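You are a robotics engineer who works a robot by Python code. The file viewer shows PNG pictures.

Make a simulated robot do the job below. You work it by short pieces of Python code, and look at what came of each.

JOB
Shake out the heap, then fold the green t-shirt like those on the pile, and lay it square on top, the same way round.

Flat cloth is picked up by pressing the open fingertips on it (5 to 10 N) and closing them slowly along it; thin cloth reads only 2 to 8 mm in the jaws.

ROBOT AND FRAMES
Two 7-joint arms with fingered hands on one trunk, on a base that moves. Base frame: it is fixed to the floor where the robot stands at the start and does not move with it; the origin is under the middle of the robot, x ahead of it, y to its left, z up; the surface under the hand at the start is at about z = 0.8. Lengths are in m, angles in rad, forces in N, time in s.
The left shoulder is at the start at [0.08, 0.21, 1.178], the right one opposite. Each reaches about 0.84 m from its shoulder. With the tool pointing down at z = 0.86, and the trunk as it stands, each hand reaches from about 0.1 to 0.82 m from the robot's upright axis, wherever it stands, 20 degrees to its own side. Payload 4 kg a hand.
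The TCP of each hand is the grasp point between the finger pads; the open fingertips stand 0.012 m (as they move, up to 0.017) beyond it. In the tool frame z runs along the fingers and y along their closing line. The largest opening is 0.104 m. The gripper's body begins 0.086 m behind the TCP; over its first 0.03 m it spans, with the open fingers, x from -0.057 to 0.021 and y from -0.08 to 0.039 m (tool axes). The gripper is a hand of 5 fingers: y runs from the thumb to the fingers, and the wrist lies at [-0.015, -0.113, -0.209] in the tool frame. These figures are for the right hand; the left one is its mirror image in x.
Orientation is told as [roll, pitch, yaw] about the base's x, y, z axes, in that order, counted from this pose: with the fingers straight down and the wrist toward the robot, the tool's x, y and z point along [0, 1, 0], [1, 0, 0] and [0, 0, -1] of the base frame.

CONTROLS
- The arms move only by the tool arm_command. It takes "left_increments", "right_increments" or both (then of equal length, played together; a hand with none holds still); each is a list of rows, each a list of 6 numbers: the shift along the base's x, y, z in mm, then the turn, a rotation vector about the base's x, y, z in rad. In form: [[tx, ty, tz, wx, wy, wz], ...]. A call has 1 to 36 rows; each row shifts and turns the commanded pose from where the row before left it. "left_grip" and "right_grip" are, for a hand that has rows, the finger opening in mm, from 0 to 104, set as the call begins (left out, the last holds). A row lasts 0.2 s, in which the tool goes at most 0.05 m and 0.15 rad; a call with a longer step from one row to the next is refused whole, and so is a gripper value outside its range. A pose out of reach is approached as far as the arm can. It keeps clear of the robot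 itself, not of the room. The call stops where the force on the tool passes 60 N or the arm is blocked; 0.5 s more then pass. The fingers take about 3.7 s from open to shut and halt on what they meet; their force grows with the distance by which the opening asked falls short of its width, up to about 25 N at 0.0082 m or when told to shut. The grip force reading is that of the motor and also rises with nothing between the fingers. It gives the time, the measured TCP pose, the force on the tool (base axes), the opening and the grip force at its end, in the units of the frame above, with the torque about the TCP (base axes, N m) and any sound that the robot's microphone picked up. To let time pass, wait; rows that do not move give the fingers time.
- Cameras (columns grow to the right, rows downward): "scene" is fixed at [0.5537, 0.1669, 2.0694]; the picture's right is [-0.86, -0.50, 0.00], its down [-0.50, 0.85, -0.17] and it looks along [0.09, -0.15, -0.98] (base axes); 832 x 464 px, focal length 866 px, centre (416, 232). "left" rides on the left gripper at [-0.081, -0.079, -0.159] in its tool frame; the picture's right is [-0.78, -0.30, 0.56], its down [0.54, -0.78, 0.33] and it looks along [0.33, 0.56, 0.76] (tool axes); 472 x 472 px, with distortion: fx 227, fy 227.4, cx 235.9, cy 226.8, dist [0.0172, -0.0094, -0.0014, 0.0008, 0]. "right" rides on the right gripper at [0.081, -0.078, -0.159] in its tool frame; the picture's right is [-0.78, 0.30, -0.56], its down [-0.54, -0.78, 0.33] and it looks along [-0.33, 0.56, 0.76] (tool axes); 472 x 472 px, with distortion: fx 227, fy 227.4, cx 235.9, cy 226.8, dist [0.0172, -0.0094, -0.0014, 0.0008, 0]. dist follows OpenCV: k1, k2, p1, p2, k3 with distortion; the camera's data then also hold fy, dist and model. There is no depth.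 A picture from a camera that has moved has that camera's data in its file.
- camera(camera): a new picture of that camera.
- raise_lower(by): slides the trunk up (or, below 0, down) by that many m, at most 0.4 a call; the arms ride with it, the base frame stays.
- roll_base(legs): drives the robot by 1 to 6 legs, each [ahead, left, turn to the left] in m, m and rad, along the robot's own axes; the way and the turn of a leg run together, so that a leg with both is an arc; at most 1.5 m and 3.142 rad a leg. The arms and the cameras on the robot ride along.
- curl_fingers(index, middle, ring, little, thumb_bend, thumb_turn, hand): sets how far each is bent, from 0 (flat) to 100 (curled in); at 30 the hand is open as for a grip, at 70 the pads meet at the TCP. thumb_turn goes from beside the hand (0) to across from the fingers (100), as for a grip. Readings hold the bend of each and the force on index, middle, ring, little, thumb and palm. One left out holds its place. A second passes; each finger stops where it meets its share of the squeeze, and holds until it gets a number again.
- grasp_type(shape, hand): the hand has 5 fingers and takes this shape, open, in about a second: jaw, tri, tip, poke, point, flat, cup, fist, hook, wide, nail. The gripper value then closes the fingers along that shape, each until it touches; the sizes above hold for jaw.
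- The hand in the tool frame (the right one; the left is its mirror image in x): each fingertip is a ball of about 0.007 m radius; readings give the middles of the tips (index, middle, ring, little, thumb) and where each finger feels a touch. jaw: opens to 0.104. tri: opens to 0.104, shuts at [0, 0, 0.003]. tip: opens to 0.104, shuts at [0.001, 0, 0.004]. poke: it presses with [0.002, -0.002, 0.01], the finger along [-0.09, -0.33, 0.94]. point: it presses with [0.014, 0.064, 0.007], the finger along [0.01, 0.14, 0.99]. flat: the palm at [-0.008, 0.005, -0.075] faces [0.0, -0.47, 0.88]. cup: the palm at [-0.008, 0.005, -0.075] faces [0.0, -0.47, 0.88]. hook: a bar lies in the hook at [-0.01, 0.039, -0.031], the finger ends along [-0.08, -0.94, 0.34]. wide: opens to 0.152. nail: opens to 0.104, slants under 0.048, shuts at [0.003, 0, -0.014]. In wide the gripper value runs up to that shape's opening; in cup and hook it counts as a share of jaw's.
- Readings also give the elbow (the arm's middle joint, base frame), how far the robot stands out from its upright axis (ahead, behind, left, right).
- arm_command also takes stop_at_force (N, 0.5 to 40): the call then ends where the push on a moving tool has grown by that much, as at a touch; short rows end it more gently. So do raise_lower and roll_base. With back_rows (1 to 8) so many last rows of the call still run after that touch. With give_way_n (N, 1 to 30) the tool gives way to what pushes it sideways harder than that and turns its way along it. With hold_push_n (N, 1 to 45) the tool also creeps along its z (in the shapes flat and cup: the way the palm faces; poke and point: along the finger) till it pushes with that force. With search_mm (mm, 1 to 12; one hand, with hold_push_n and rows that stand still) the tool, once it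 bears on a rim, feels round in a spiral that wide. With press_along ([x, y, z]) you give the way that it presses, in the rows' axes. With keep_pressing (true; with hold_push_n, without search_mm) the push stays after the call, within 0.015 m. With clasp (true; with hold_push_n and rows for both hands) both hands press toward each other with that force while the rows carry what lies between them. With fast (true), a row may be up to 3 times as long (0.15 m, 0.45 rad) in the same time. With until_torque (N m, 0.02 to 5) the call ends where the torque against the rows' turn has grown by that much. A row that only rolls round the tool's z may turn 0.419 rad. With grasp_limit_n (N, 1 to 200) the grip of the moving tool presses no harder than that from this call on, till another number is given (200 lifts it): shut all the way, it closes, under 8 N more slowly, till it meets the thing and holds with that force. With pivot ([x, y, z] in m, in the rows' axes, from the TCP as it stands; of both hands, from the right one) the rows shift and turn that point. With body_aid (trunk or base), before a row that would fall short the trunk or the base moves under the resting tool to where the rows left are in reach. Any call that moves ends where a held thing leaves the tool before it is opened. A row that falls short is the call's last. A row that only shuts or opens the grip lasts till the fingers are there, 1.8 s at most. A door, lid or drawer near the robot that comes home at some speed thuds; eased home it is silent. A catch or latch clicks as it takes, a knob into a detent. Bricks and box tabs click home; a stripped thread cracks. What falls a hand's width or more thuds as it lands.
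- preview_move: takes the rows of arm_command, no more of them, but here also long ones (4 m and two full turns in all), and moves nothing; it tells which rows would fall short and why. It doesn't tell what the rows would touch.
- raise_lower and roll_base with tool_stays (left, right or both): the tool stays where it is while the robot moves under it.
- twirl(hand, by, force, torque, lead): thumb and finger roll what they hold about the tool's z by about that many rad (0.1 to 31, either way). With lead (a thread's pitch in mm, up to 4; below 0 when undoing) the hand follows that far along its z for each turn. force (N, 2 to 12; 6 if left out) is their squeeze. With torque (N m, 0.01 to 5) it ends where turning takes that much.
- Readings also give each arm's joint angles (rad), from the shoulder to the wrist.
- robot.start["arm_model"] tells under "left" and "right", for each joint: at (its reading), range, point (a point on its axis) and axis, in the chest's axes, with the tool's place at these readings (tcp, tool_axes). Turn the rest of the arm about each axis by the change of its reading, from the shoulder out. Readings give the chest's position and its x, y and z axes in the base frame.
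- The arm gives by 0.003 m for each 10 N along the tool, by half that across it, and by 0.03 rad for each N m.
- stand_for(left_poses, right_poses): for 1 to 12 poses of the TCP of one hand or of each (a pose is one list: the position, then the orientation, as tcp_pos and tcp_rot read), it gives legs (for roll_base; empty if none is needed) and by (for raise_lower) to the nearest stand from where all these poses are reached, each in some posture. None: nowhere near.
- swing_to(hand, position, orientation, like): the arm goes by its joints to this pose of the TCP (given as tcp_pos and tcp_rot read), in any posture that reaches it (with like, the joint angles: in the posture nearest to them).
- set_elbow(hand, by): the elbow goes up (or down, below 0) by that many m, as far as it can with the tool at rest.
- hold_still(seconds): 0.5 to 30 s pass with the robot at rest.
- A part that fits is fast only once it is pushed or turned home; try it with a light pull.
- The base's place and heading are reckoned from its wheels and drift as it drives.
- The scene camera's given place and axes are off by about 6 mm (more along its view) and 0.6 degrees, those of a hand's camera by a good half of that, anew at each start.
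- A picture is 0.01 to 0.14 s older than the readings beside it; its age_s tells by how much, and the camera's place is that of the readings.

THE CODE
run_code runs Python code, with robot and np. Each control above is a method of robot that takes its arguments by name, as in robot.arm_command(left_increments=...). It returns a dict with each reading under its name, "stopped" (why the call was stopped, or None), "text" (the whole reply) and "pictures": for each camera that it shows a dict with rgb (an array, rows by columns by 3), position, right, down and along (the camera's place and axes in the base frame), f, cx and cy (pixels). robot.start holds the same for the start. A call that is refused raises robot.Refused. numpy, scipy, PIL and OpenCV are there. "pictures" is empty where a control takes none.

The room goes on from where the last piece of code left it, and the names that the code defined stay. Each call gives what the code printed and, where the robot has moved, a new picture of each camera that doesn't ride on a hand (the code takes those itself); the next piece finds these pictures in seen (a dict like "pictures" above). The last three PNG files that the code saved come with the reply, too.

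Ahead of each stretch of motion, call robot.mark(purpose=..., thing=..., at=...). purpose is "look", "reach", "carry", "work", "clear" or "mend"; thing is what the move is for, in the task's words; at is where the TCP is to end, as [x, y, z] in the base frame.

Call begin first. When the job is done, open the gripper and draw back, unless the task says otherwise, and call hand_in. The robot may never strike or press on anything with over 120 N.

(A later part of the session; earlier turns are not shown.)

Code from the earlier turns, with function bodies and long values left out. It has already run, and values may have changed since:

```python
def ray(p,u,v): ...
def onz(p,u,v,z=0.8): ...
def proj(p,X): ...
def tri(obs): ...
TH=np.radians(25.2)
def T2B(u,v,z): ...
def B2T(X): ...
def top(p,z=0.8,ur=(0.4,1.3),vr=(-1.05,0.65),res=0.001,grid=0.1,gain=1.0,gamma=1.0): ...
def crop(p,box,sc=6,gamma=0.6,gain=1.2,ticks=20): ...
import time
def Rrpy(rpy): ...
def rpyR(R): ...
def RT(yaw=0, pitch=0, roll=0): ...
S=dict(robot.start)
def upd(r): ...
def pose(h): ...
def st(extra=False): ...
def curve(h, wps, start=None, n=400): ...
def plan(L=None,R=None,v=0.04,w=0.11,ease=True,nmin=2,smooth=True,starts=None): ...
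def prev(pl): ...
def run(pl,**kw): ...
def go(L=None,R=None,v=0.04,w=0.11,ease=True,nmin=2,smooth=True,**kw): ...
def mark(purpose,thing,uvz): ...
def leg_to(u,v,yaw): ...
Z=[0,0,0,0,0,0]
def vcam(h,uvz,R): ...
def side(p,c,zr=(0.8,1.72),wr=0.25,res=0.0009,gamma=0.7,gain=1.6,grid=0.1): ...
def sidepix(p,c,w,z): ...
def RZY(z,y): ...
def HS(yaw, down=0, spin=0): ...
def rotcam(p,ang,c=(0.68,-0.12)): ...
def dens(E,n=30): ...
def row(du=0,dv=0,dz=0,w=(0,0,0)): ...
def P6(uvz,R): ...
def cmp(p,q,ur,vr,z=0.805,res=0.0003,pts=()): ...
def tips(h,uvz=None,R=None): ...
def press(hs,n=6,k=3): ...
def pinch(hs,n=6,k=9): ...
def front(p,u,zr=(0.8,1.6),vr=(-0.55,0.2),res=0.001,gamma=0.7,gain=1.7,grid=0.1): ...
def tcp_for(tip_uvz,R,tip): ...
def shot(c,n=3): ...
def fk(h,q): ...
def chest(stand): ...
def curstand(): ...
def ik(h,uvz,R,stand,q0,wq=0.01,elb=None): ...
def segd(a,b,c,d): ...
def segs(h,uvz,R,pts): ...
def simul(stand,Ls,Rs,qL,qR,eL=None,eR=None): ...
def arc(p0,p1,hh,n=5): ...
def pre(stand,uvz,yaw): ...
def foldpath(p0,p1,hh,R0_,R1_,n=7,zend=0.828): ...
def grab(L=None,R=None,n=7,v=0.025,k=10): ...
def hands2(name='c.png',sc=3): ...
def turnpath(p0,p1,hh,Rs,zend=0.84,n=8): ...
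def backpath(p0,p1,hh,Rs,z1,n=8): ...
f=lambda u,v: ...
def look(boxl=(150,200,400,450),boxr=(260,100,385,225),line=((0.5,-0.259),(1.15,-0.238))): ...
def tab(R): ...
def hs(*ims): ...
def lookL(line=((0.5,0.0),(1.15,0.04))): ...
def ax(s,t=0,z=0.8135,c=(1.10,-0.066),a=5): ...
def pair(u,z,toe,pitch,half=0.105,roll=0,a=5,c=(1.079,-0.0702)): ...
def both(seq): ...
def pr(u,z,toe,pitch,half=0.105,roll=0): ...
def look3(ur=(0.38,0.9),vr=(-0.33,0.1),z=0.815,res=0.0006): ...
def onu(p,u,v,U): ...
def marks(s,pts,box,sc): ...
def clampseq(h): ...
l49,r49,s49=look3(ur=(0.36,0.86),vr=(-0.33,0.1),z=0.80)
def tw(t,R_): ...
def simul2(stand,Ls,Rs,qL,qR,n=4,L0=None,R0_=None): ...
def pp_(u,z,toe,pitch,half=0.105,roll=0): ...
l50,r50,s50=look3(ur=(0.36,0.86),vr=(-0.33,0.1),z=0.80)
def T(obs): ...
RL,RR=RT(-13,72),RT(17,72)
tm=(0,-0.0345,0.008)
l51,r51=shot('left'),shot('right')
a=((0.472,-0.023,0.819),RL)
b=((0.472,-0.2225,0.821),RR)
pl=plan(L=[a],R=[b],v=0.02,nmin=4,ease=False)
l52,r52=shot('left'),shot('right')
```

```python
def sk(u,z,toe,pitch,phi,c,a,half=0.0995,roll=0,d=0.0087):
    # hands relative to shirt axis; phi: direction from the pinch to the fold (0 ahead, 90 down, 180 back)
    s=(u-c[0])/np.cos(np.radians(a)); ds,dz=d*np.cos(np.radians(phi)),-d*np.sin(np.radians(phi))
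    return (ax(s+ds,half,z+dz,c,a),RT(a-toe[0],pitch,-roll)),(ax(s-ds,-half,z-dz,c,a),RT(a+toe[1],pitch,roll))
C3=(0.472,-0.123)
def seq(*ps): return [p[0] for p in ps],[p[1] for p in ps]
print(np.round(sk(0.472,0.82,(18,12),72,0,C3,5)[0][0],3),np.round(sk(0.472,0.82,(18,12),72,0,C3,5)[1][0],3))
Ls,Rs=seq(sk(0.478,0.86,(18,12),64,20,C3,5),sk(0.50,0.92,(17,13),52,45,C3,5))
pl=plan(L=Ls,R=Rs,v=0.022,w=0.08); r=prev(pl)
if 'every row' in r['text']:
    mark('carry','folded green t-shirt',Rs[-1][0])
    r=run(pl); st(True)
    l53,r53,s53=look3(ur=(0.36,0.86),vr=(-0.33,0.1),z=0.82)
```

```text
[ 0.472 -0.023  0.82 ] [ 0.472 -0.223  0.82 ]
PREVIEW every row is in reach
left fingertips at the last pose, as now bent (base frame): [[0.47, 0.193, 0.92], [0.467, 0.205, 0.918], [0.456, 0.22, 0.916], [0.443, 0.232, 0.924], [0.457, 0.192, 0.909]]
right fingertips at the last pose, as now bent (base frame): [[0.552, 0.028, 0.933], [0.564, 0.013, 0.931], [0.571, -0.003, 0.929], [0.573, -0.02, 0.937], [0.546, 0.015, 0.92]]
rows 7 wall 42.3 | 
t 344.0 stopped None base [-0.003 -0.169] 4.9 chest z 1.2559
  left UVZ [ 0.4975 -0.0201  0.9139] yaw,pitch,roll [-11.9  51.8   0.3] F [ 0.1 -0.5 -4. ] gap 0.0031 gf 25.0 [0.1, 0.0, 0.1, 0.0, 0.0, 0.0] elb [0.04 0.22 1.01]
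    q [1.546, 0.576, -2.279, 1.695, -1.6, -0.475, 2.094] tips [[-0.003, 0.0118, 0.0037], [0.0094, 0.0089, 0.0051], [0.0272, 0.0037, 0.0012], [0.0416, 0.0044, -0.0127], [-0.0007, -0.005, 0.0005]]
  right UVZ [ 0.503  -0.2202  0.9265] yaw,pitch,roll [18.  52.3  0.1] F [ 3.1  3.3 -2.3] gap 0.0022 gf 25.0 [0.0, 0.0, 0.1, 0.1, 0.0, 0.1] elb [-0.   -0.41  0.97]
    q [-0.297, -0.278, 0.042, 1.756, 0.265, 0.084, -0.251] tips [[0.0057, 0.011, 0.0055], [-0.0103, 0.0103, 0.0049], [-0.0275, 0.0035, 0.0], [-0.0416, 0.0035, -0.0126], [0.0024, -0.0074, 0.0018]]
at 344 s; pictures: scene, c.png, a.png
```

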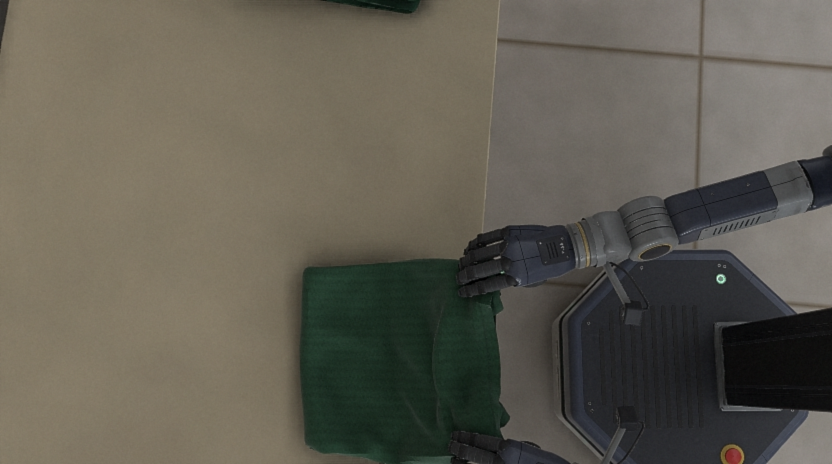

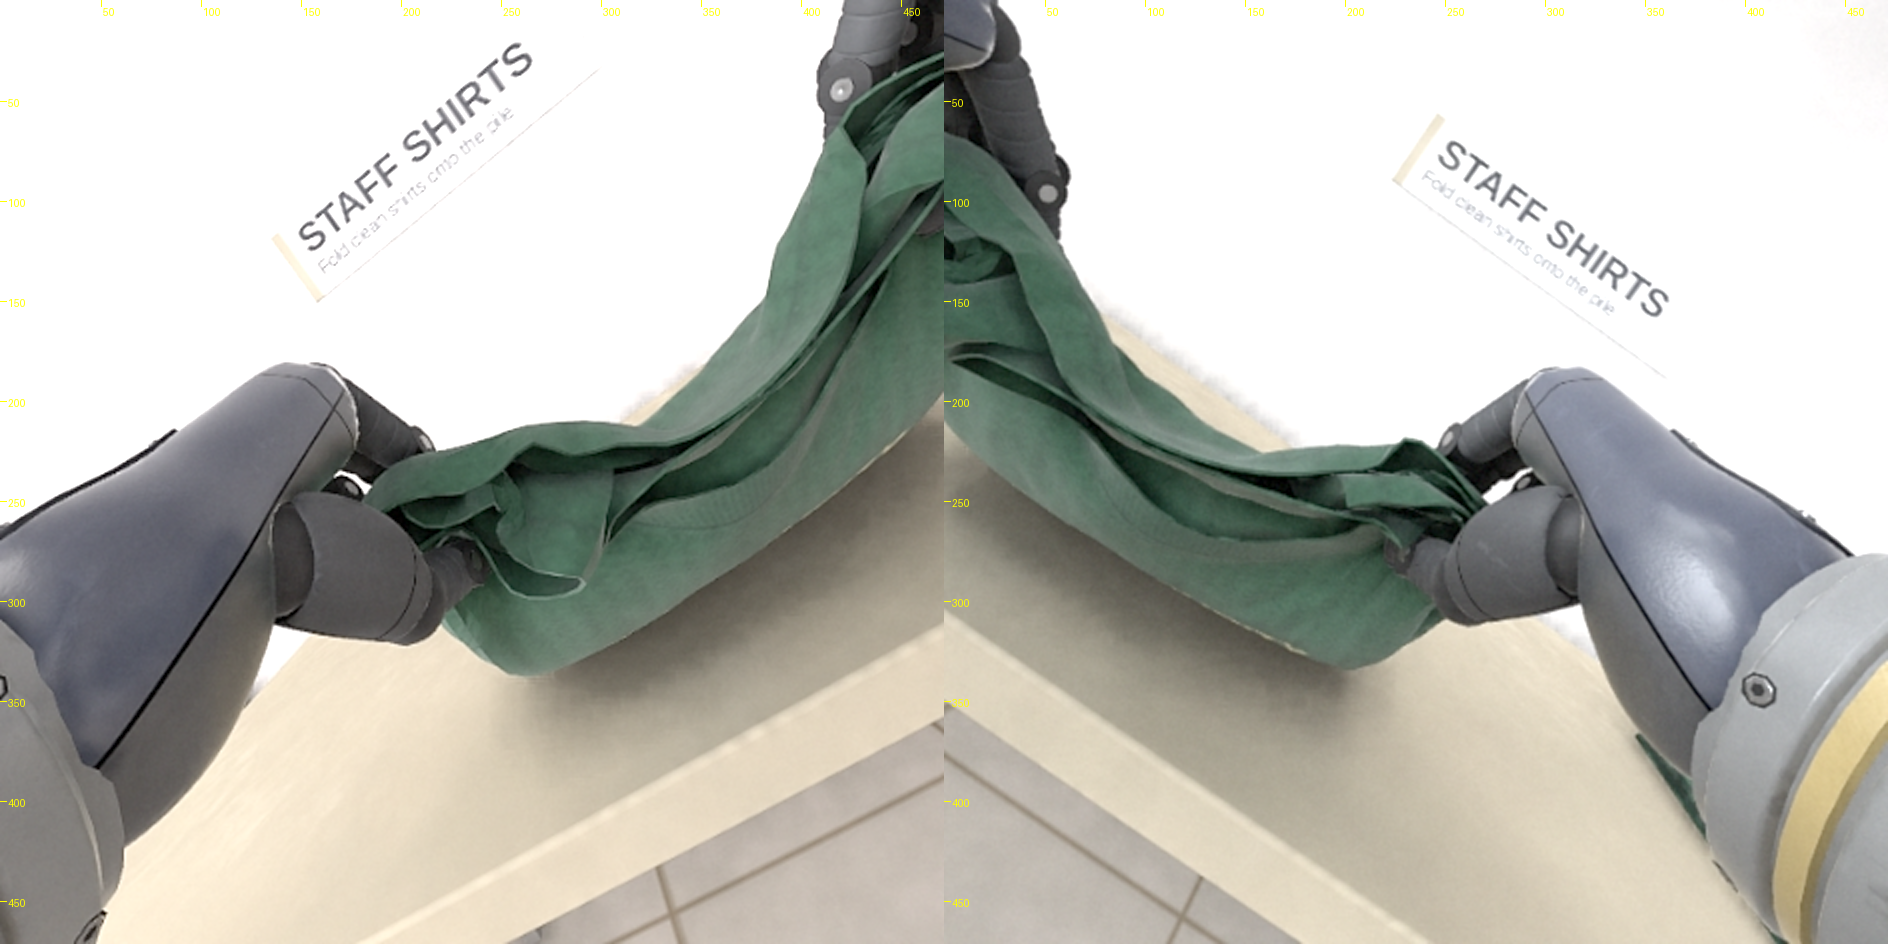

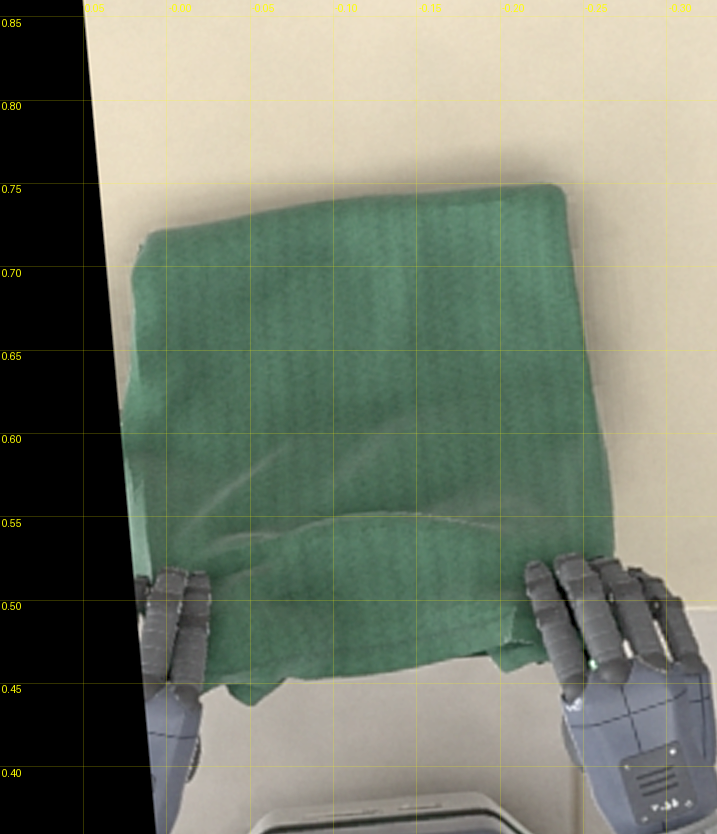

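```python
def rel(u,z,toe,pitch,phi,half=0.0995,roll=0,t=0.0,d=0.0087):
    x,y,h=S['robot x, y, heading']; b=B2T([x,y,0]); a=np.degrees(h-TH)
    c=ax(u,t,0,(b[0],b[1]),a); return sk(c[0],z,toe,pitch,phi,c[:2],a,half,roll,d)
lift=[rel(0.515,1.02,(16,14),42,70),rel(0.48,1.13,(16,16),36,90),rel(0.39,1.21,(17,17),35,90)]
lay=[rel(0.385,1.14,(17,17),33,90),rel(0.44,1.085,(16,16),24,95),rel(0.52,1.02,(15,15),10,115,roll=3),rel(0.61,0.945,(14,14),-8,140,roll=10),rel(0.685,0.885,(14,14),-20,175,roll=15)]
Ls,Rs=seq(*(lift+lay))
simul2(curstand(),Ls,Rs,np.array(S['left_joint angles']),np.array(S['right_joint angles']))
pl=plan(L=Ls,R=Rs,v=0.04,w=0.12); print(len(pl['left_increments'])); r=prev(pl)
```

```text
L [ 1.1  1.1 -2.   2.  -0.5 -0.8  1.6] 0.0 [0.15 0.3  1.12] | R [-0.3 -0.1  0.1  2.1  0.1 -0.6 -0.1] 0.0 [ 0.06 -0.38  0.96] gap 0.13
 L [ 1.   1.5 -1.7  2.3  0.2 -1.1  1.4] 0.0 [0.18 0.32 1.22] | R [-0.2  0.3  0.1  2.3  0.1 -1.4 -0.1] 0.0 [ 0.17 -0.34  0.97] gap 0.13
 L [ 0.9  1.5 -1.   2.5  0.8 -1.6  1.1] 0.01 [0.21 0.3  1.22] | R [ 0.5  1.1 -0.7  2.5  0.6 -2.   0.7] 0.005 [ 0.33 -0.48  1.1 ] gap 0.14
 L [ 0.2  0.4 -0.5  2.5  0.1 -1.7  0.2] 0.021 [0.15 0.09 0.97] | R [-0.1  0.5 -0.2  2.5  0.1 -1.9  0.1] 0.019 [ 0.21 -0.35  0.98] gap 0.13
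 L [ 0.2  0.2 -0.5  2.4  0.1 -1.5  0.1] 0.009 [0.1  0.07 0.96] | R [-0.3  0.3  0.   2.4  0.  -1.6 -0. ] 0.009 [ 0.16 -0.35  0.96] gap 0.12
 L [ 0.2  0.4 -0.4  1.9  0.2 -1.5  0.1] 0.0 [0.16 0.09 0.98] | R [-0.2  0.5  0.1  1.9  0.1 -1.6 -0.1] 0.0 [ 0.21 -0.33  0.98] gap 0.11
 L [ 0.1  0.8 -0.3  1.2  0.4 -1.4  0.1] 0.0 [0.25 0.09 1.03] | R [-0.1  0.8  0.1  1.2  0.2 -1.5 -0.1] 0.0 [ 0.29 -0.32  1.03] gap 0.12
 L [-0.   1.3 -0.3  0.1  0.5 -1.1 -0.1] 0.0 [0.34 0.06 1.15] | R [-0.1  1.3  0.1  0.1  0.2 -1.1 -0.2] 0.007 [ 0.37 -0.33  1.15] gap 0.13
23
PREVIEW left hand would fall short: row 9, 10, 11, 23 (row 9: the arm would meet the robot's body; short by 0.011 m and 0.0 rad; another posture of the arm reaches the last pose; with body_aid the robot looks for a place from which the rows are in reach)
right hand would fall short: row 10, 11, 23 (row 10: the arm would meet the robot's body; short by 0.024 m and 0.017 rad; the last pose is in reach with the trunk moved by -0.1 m; with body_aid the robot looks for a place from which the rows are in reach)
left fingertips at the last pose, as now bent (base frame): [[0.615, 0.27, 0.877], [0.608, 0.281, 0.874], [0.598, 0.296, 0.875], [0.596, 0.314, 0.883], [0.6, 0.269, 0.885]]
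right fingertips at the
at 344 s; pictures: scene
```

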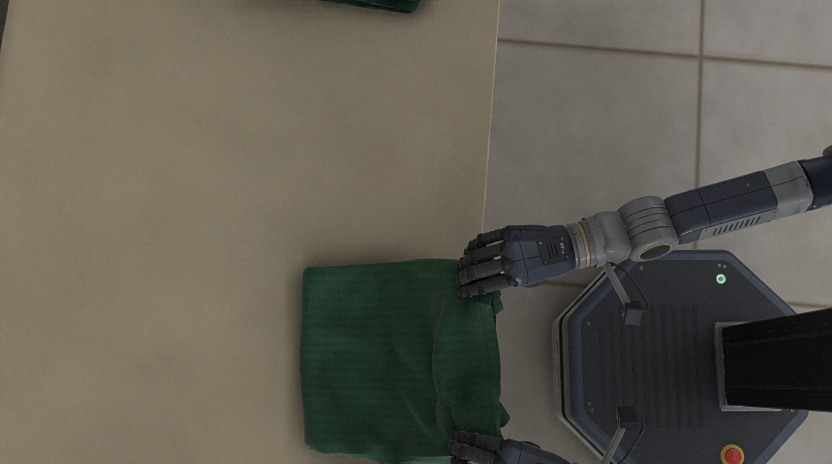

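```python
lift=[rel(0.52,1.02,(16,14),42,70),rel(0.515,1.12,(16,16),34,90),rel(0.50,1.20,(16,16),28,90)]
lay=[rel(0.495,1.14,(16,16),26,90),rel(0.56,1.08,(15,15),18,95),rel(0.63,1.02,(15,15),8,115,roll=3)]
Ls,Rs=seq(*(lift+lay))
simul2(curstand(),Ls,Rs,np.array(S['left_joint angles']),np.array(S['right_joint angles']))
r=prev(plan(L=Ls,R=Rs,v=0.03,w=0.1))
if 'every row' in r['text']:
    Ls,Rs=seq(*lift); pl=plan(L=Ls,R=Rs,v=0.028,w=0.08)
    mark('carry','folded green t-shirt',Rs[-1][0])
    r=run(pl); st(True)
    l54,r54,s54=look3(ur=(0.36,0.86),vr=(-0.33,0.1),z=1.0)
```

```text
L [ 1.   1.1 -2.   2.  -0.5 -0.8  1.6] 0.0 [0.15 0.3  1.12] | R [-0.3 -0.   0.1  2.1  0.1 -0.7 -0.1] 0.0 [ 0.06 -0.38  0.96] gap 0.13
 L [ 0.9  1.5 -1.7  2.2  0.2 -1.   1.4] 0.0 [0.2  0.31 1.24] | R [-0.2  0.4  0.1  2.2  0.1 -1.4 -0.1] 0.0 [ 0.19 -0.34  0.97] gap 0.13
 L [ 0.9  1.8 -1.4  2.2  0.8 -1.   1.3] 0.0 [0.19 0.31 1.33] | R [-0.2  0.8  0.1  2.1  0.1 -1.8 -0.1] 0.0 [ 0.29 -0.31  1.04] gap 0.12
 L [ 0.9  1.7 -1.6  2.2  0.6 -1.   1.3] 0.0 [0.2  0.31 1.29] | R [-0.2  0.6  0.1  2.2  0.1 -1.7 -0.1] 0.0 [ 0.24 -0.32  1.  ] gap 0.12
 L [ 0.8  1.6 -1.7  1.9  0.7 -0.9  1.2] 0.0 [0.24 0.29 1.28] | R [-0.2  0.6  0.1  1.9  0.1 -1.5 -0.1] 0.0 [ 0.25 -0.32  1.  ] gap 0.11
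 L [ 0.6  1.6 -1.8  1.4  1.  -0.7  0.9] 0.0 [0.28 0.25 1.26] | R [-0.2  0.8  0.1  1.4  0.1 -1.4 -0.1] 0.0 [ 0.28 -0.32  1.03] gap 0.11
PREVIEW every row is in reach
left fingertips at the last pose, as now bent (base frame): [[0.573, 0.246, 1.009], [0.568, 0.258, 1.007], [0.558, 0.273, 1.01], [0.553, 0.288, 1.022], [0.557, 0.244, 1.01]]
right fingertips at the last pose, as now bent (base frame): [[0.671, 0.09, 1.024], [0.682, 0.077, 1.023], [0.689, 0.062, 1.026], [0.699, 0.049, 1.038], [0.661, 0.074, 1.025]]
rows 12 wall 54.8 | 
t 347.4 stopped None base [-0.003 -0.169] 4.9 chest z 1.2563
  left UVZ [ 0.4873 -0.0263  1.1905] yaw,pitch,roll [-11.4  27.7  -0. ] F [-1.3 -1.1 -2.1] gap 0.0029 gf 25.4 [0.0, 0.0, 0.0, 0.0, 0.0, 0.0] elb [0.21 0.3  1.24]
    q [0.887, 1.552, -1.241, 2.175, 0.78, -1.236, 1.059] tips [[-0.003, 0.0118, 0.0037], [0.0094, 0.0089, 0.0051], [0.0272, 0.0037, 0.0012], [0.0435, 0.0032, -0.0121], [-0.0007, -0.005, 0.0005]]
  right UVZ [ 0.5039 -0.2243  1.2086] yaw,pitch,roll [20.9 28.   0.2] F [ 2.1  0.5 -2.7] gap 0.0016 gf 25.2 [0.1, 0.0, 0.0, 0.0, 0.0, 0.1] elb [ 0.3  -0.33  1.04]
    q [-0.099, 0.843, -0.084, 2.152, 0.15, -1.85, 0.047] tips [[0.0057, 0.011, 0.0055], [-0.0106, 0.0091, 0.0042], [-0.0274, 0.0034, 0.001], [-0.0416, 0.0035, -0.0126], [0.0024, -0.0074, 0.0018]]
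at 349 s; pictures: scene, c.png, a.png
```

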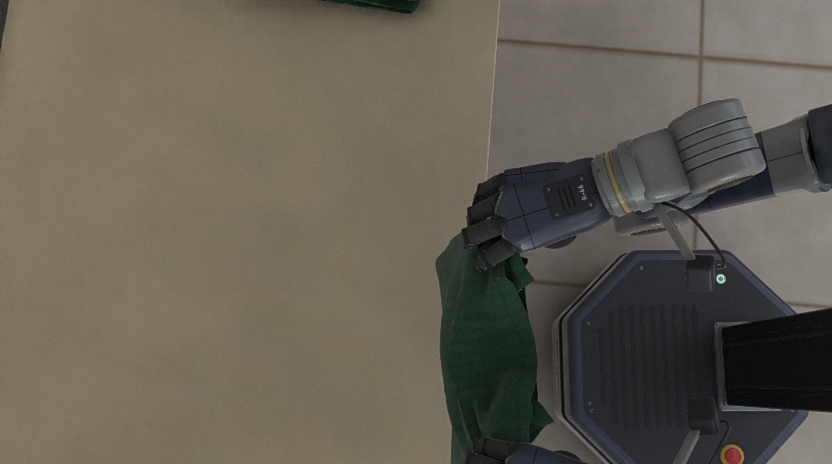

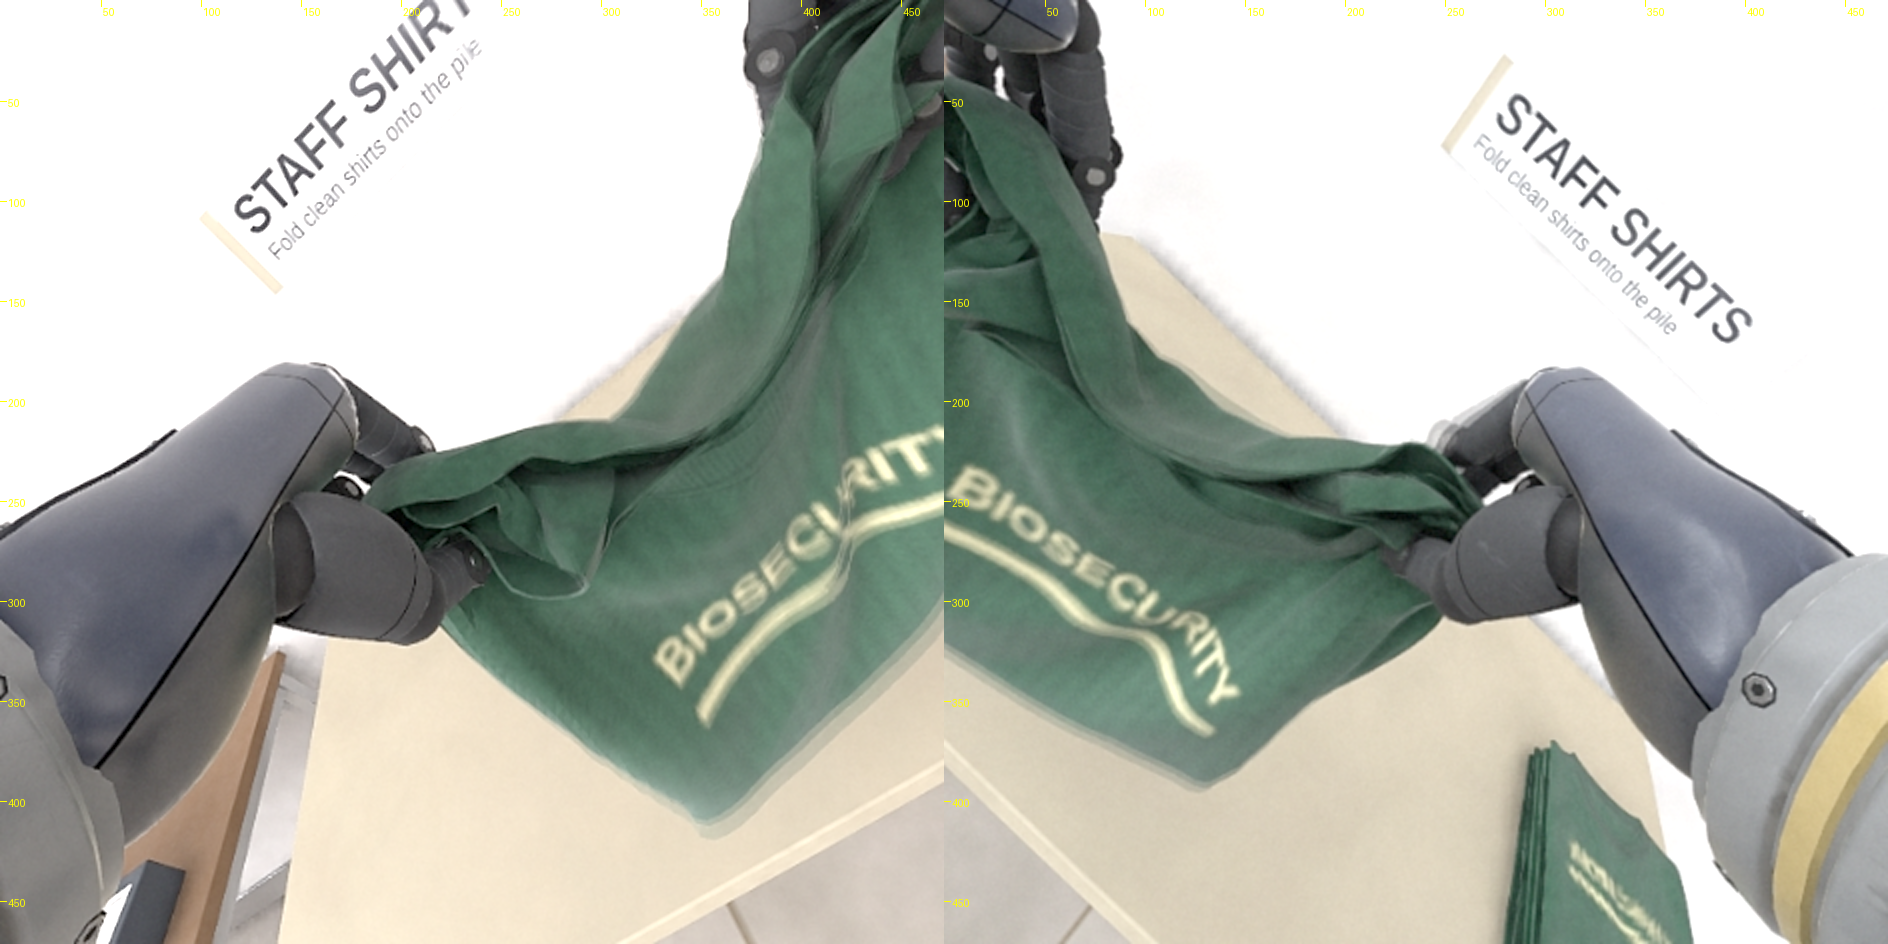

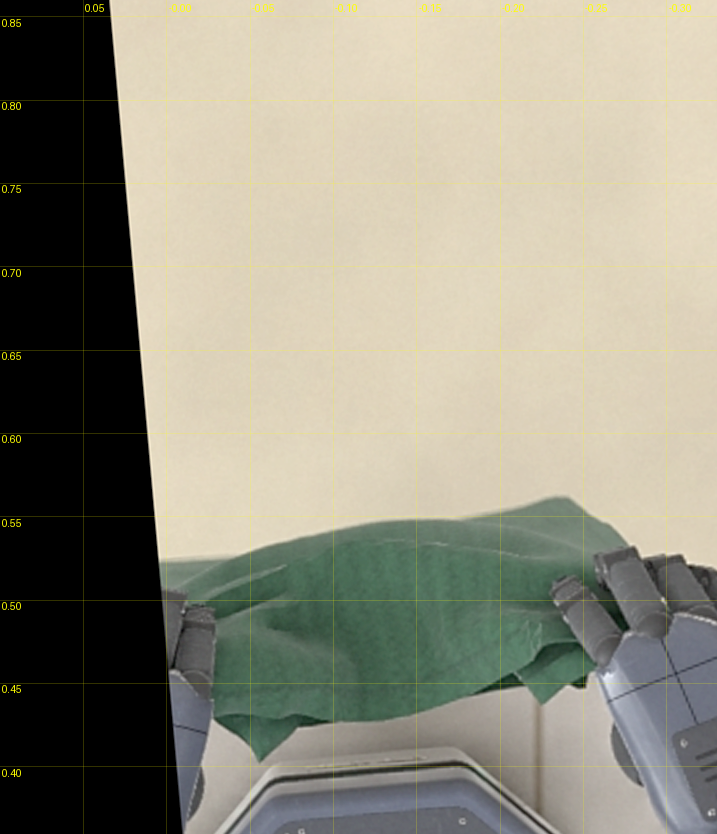

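```python
l55,r55,s55=shot('left',1),shot('right',1),shot('scene',1)
hs(crop(l55,(150,100,472,472),3,0.6,1.5,20),crop(r55,(0,100,322,472),3,0.6,1.5,20)).save('c.png')
for c,p in (('l',l55),('r',r55)): print(c,np.round(B2T(p['position']),3))
for U in (0.51,0.53,0.55):
    print(U,np.round(onu(l55,355,415,U),3),np.round(onu(r55,128,393,U),3))
```

```text
l [ 0.331 -0.079  1.294]
r [ 0.341 -0.201  1.311]
0.51 [0.51  0.023 0.802] [ 0.51  -0.251  0.949]
0.53 [0.53  0.034 0.746] [ 0.53  -0.257  0.906]
0.55 [0.55  0.046 0.691] [ 0.55  -0.262  0.863]
at 352 s; pictures: c.png
```

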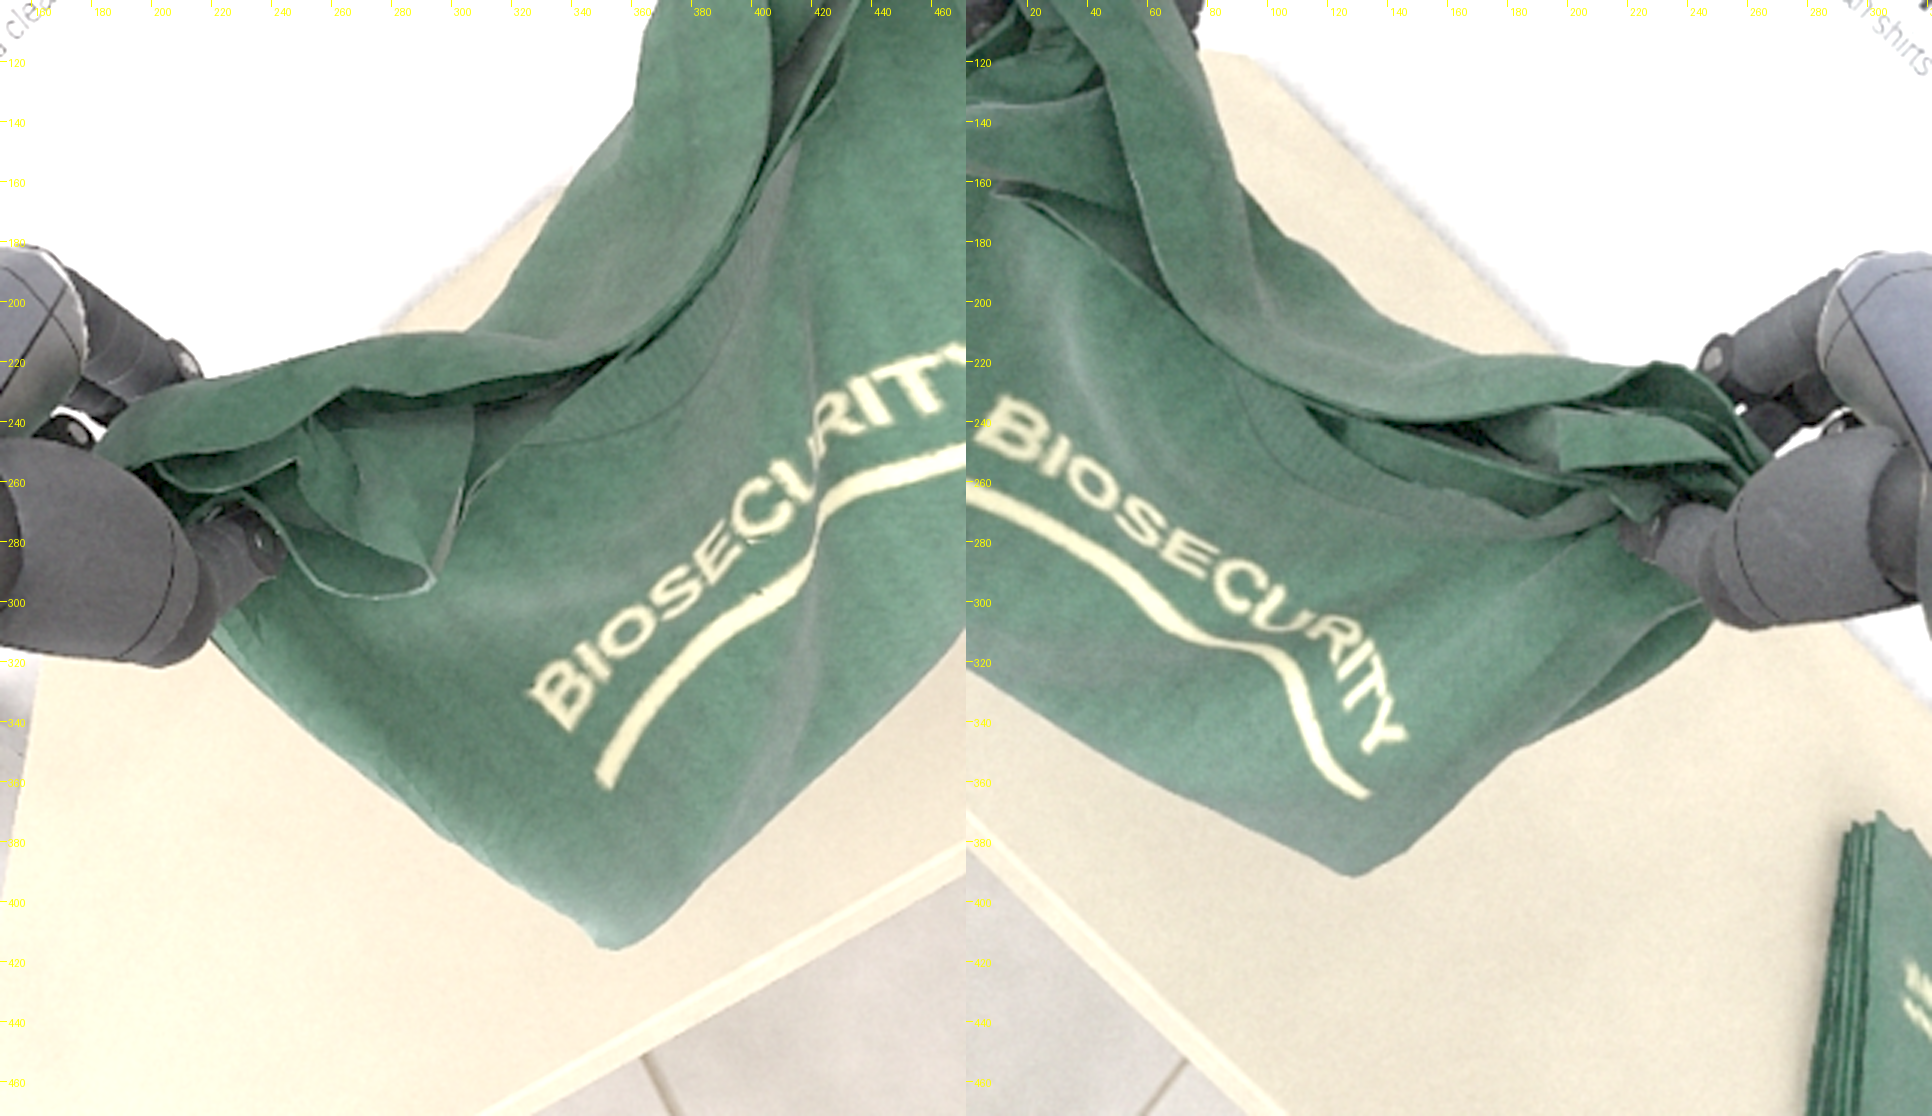

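```python
T([(r55,128,392),(s55,437,261)])
T([(l55,326,329),(r55,12,232)])   # B top-left
T([(l55,339,343),(r55,3,247)])   # B bottom-left
T([(l55,403,268),(r55,89,301)])   # C
T([(l55,450,228),(r55,123,318)])
for z in (0.90,0.915,0.93): print(z,np.round(B2T(onz(l55,355,416,z)),3),np.round(B2T(onz(r55,128,392,z)),3),np.round(B2T(onz(l55,470,310,z)),3),np.round(B2T(onz(r55,0,322,z)),3))
crop(s55,(400,200,600,464),4,0.6,1.6,20).save('a.png')
top(r55,z=0.86,ur=(0.5,1.05),vr=(-1.0,-0.55),res=0.0007,gamma=0.7,gain=1.4,grid=0.05).save('c.png')
```

```text
[ 0.557 -0.261  0.849] [array([-0.9, -0.7]), array([ 0.1, -1.5])]
[ 0.476 -0.051  1.082] [array([-2.1, -2.4]), array([-2.7,  1.9])]
[ 0.471 -0.051  1.062] [array([-2.7, -3.1]), array([-3.6,  2.4])]
[ 0.489 -0.145  1.069] [array([0.1, 0.1]), array([ 0.1, -0.1])]
[ 0.475 -0.185  1.103] [array([-3.4, -2.1]), array([-2.3,  2.6])]
0.9 [0.473 0.003 0.9  ] [ 0.534 -0.256  0.9  ] [ 0.507 -0.2    0.9  ] [ 0.492 -0.06   0.9  ]
0.915 [0.468 0.    0.915] [ 0.527 -0.254  0.915] [ 0.5   -0.196  0.915] [ 0.487 -0.065  0.915]
0.93 [ 0.463 -0.003  0.93 ] [ 0.52  -0.252  0.93 ] [ 0.493 -0.191  0.93 ] [ 0.481 -0.071  0.93 ]
at 352 s; pictures: a.png, c.png
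```

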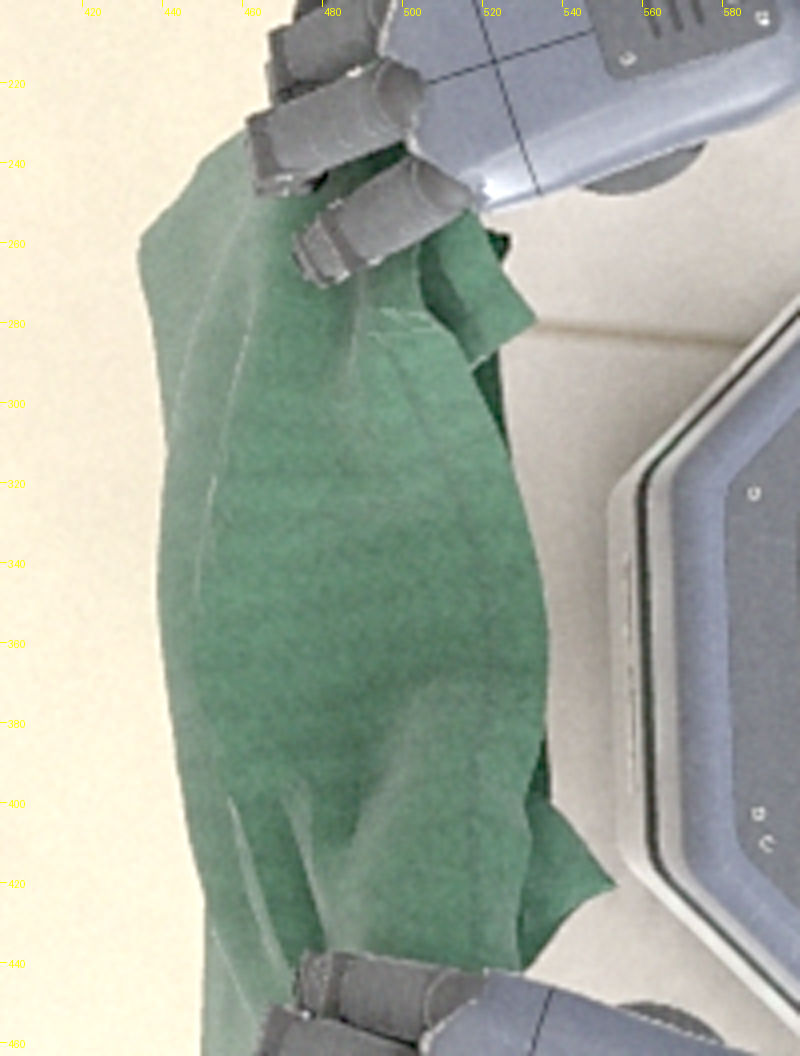

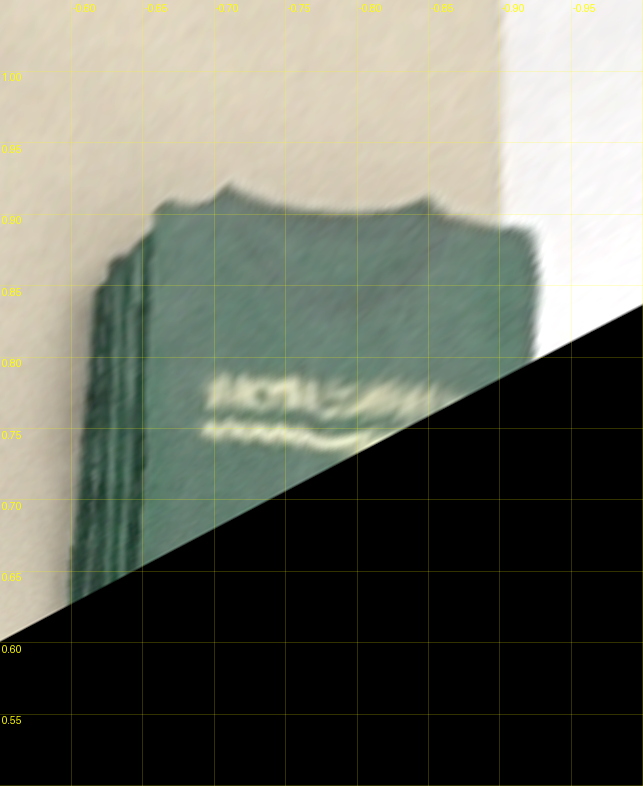

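```python
lg=leg_to(0.07,-0.741,-3.5); print(lg)
mark('carry','folded green t-shirt, to the pile',(0.562,-0.871,1.209))
t=time.time(); r=upd(robot.roll_base(legs=[lg])); print(round(time.time()-t),r['text'][:300]); st(True)
l56,r56,s56=shot('left',1),shot('right',1),shot('scene',1)
hs(crop(l56,(0,0,472,472),2,0.7,1.5,50),crop(r56,(0,0,472,472),2,0.7,1.5,50)).save('c.png')
```

```text
[0.06587786761125916, -0.573714830897503, -0.14726355231723054]
57 clock: 355.3
left_tcp_pos: [0.8169, -0.3814, 1.1906]
left_tcp_rot: [-0.002, -0.485, 0.091]
left_contact_force: [1.6, -1.4, -2.3]
left_torque: [-0.03, -0.19, 0.13]
left_finger_gap: 0.0029
left_grip_force: 25.0
left_shape: jaw
left_bend: [66.0, 68.0, 71.0, 71.0, 69.0, 100.0]
left_finger forces: [0.0, 
t 355.3 stopped None base [ 0.07  -0.762] -3.7 chest z 1.2563
  left UVZ [ 0.5768 -0.6929  1.1906] yaw,pitch,roll [-20.   27.8  -0.1] F [ 0.9 -1.9 -2.3] gap 0.0029 gf 25.0 [0.0, 0.0, 0.1, 0.0, 0.0, 0.0] elb [ 0.36 -0.33  1.24]
    q [0.887, 1.552, -1.241, 2.175, 0.78, -1.236, 1.059] tips [[-0.003, 0.0118, 0.0037], [0.0094, 0.0089, 0.0051], [0.0272, 0.0037, 0.0012], [0.0435, 0.0032, -0.0121], [-0.0023, -0.0051, 0.0007]]
  right UVZ [ 0.563  -0.8911  1.2086] yaw,pitch,roll [12.3 27.9  0.1] F [ 1.5  2.6 -1.4] gap 0.0 gf 24.2 [0.0, 0.1, 0.0, 0.0, 0.0, 0.1] elb [ 0.35 -0.97  1.04]
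    q [-0.099, 0.843, -0.084, 2.152, 0.15, -1.85, 0.047] tips [[0.0098, 0.0099, 0.005], [-0.0121, 0.0085, 0.0048], [-0.0276, 0.0029, 0.0009], [-0.0418, 0.0014, -0.0122], [0.0039, -0.0081, 0.0026]]
at 356 s; pictures: scene, c.png
```

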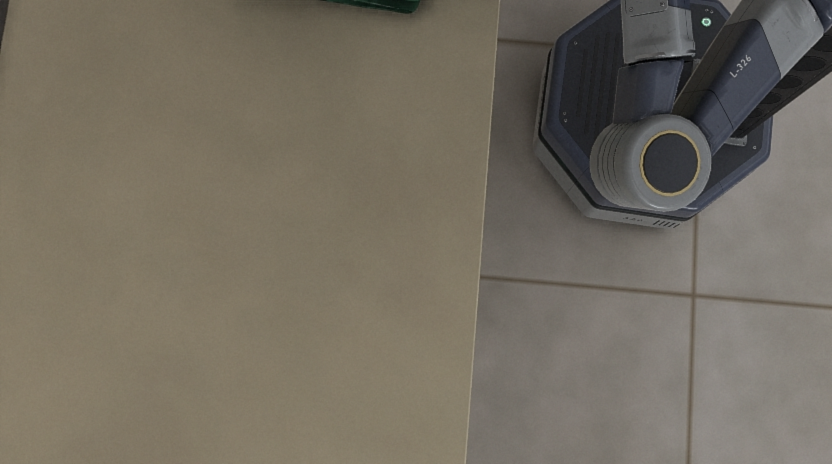

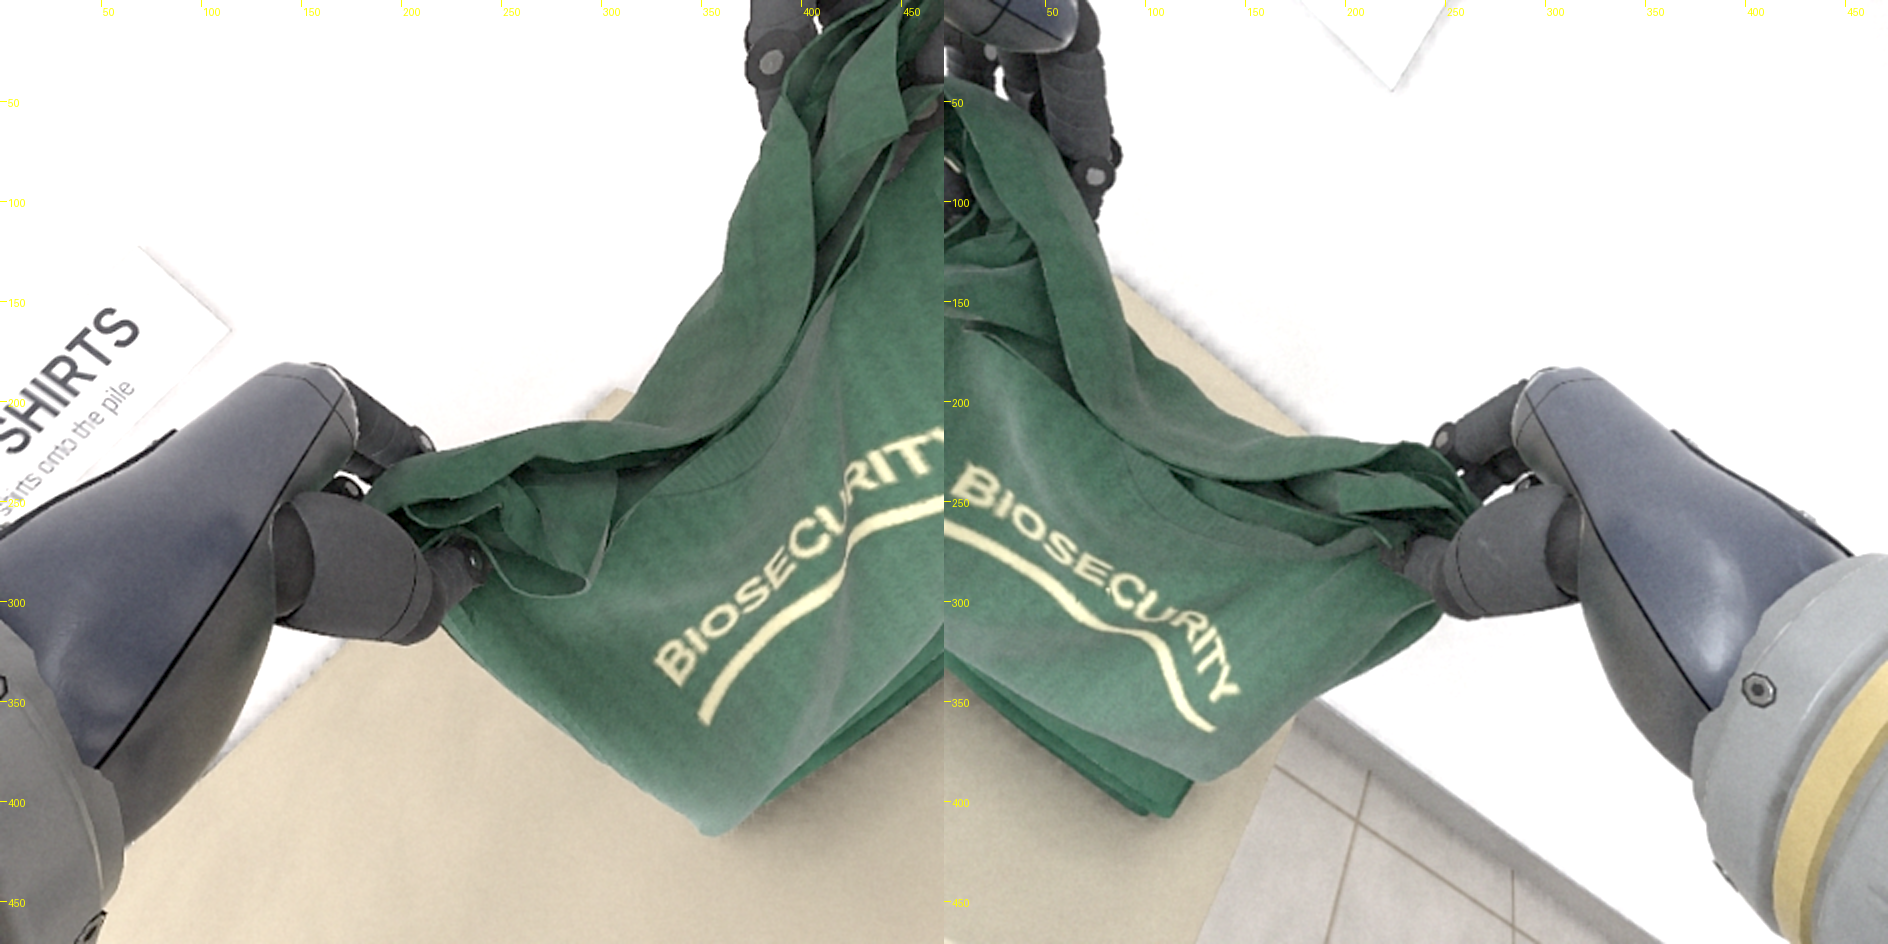

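```python
kw=dict(ur=(0.44,0.74),vr=(-1.05,-0.55),res=0.0005,gamma=0.7,gain=1.5,grid=0.05)
a=np.vstack([np.array(top(l56,z=0.855,**kw)),np.array(top(r56,z=0.855,**kw))])
b=np.vstack([np.array(top(l56,z=0.802,**kw)),np.array(top(r56,z=0.802,**kw))])
hs(a,b).save('c.png')
hs(crop(l56,(330,300,472,450),6,0.6,1.5,20),crop(r56,(0,300,160,450),6,0.6,1.5,20)).save('a.png')
print(np.round(B2T(onz(s56,420,6,0.855)),3),np.round(B2T(onz(s56,413,13,0.81)),3))
```

```text
[ 0.615 -0.639  0.855] [ 0.626 -0.647  0.81 ]
at 356 s; pictures: c.png, a.png
```

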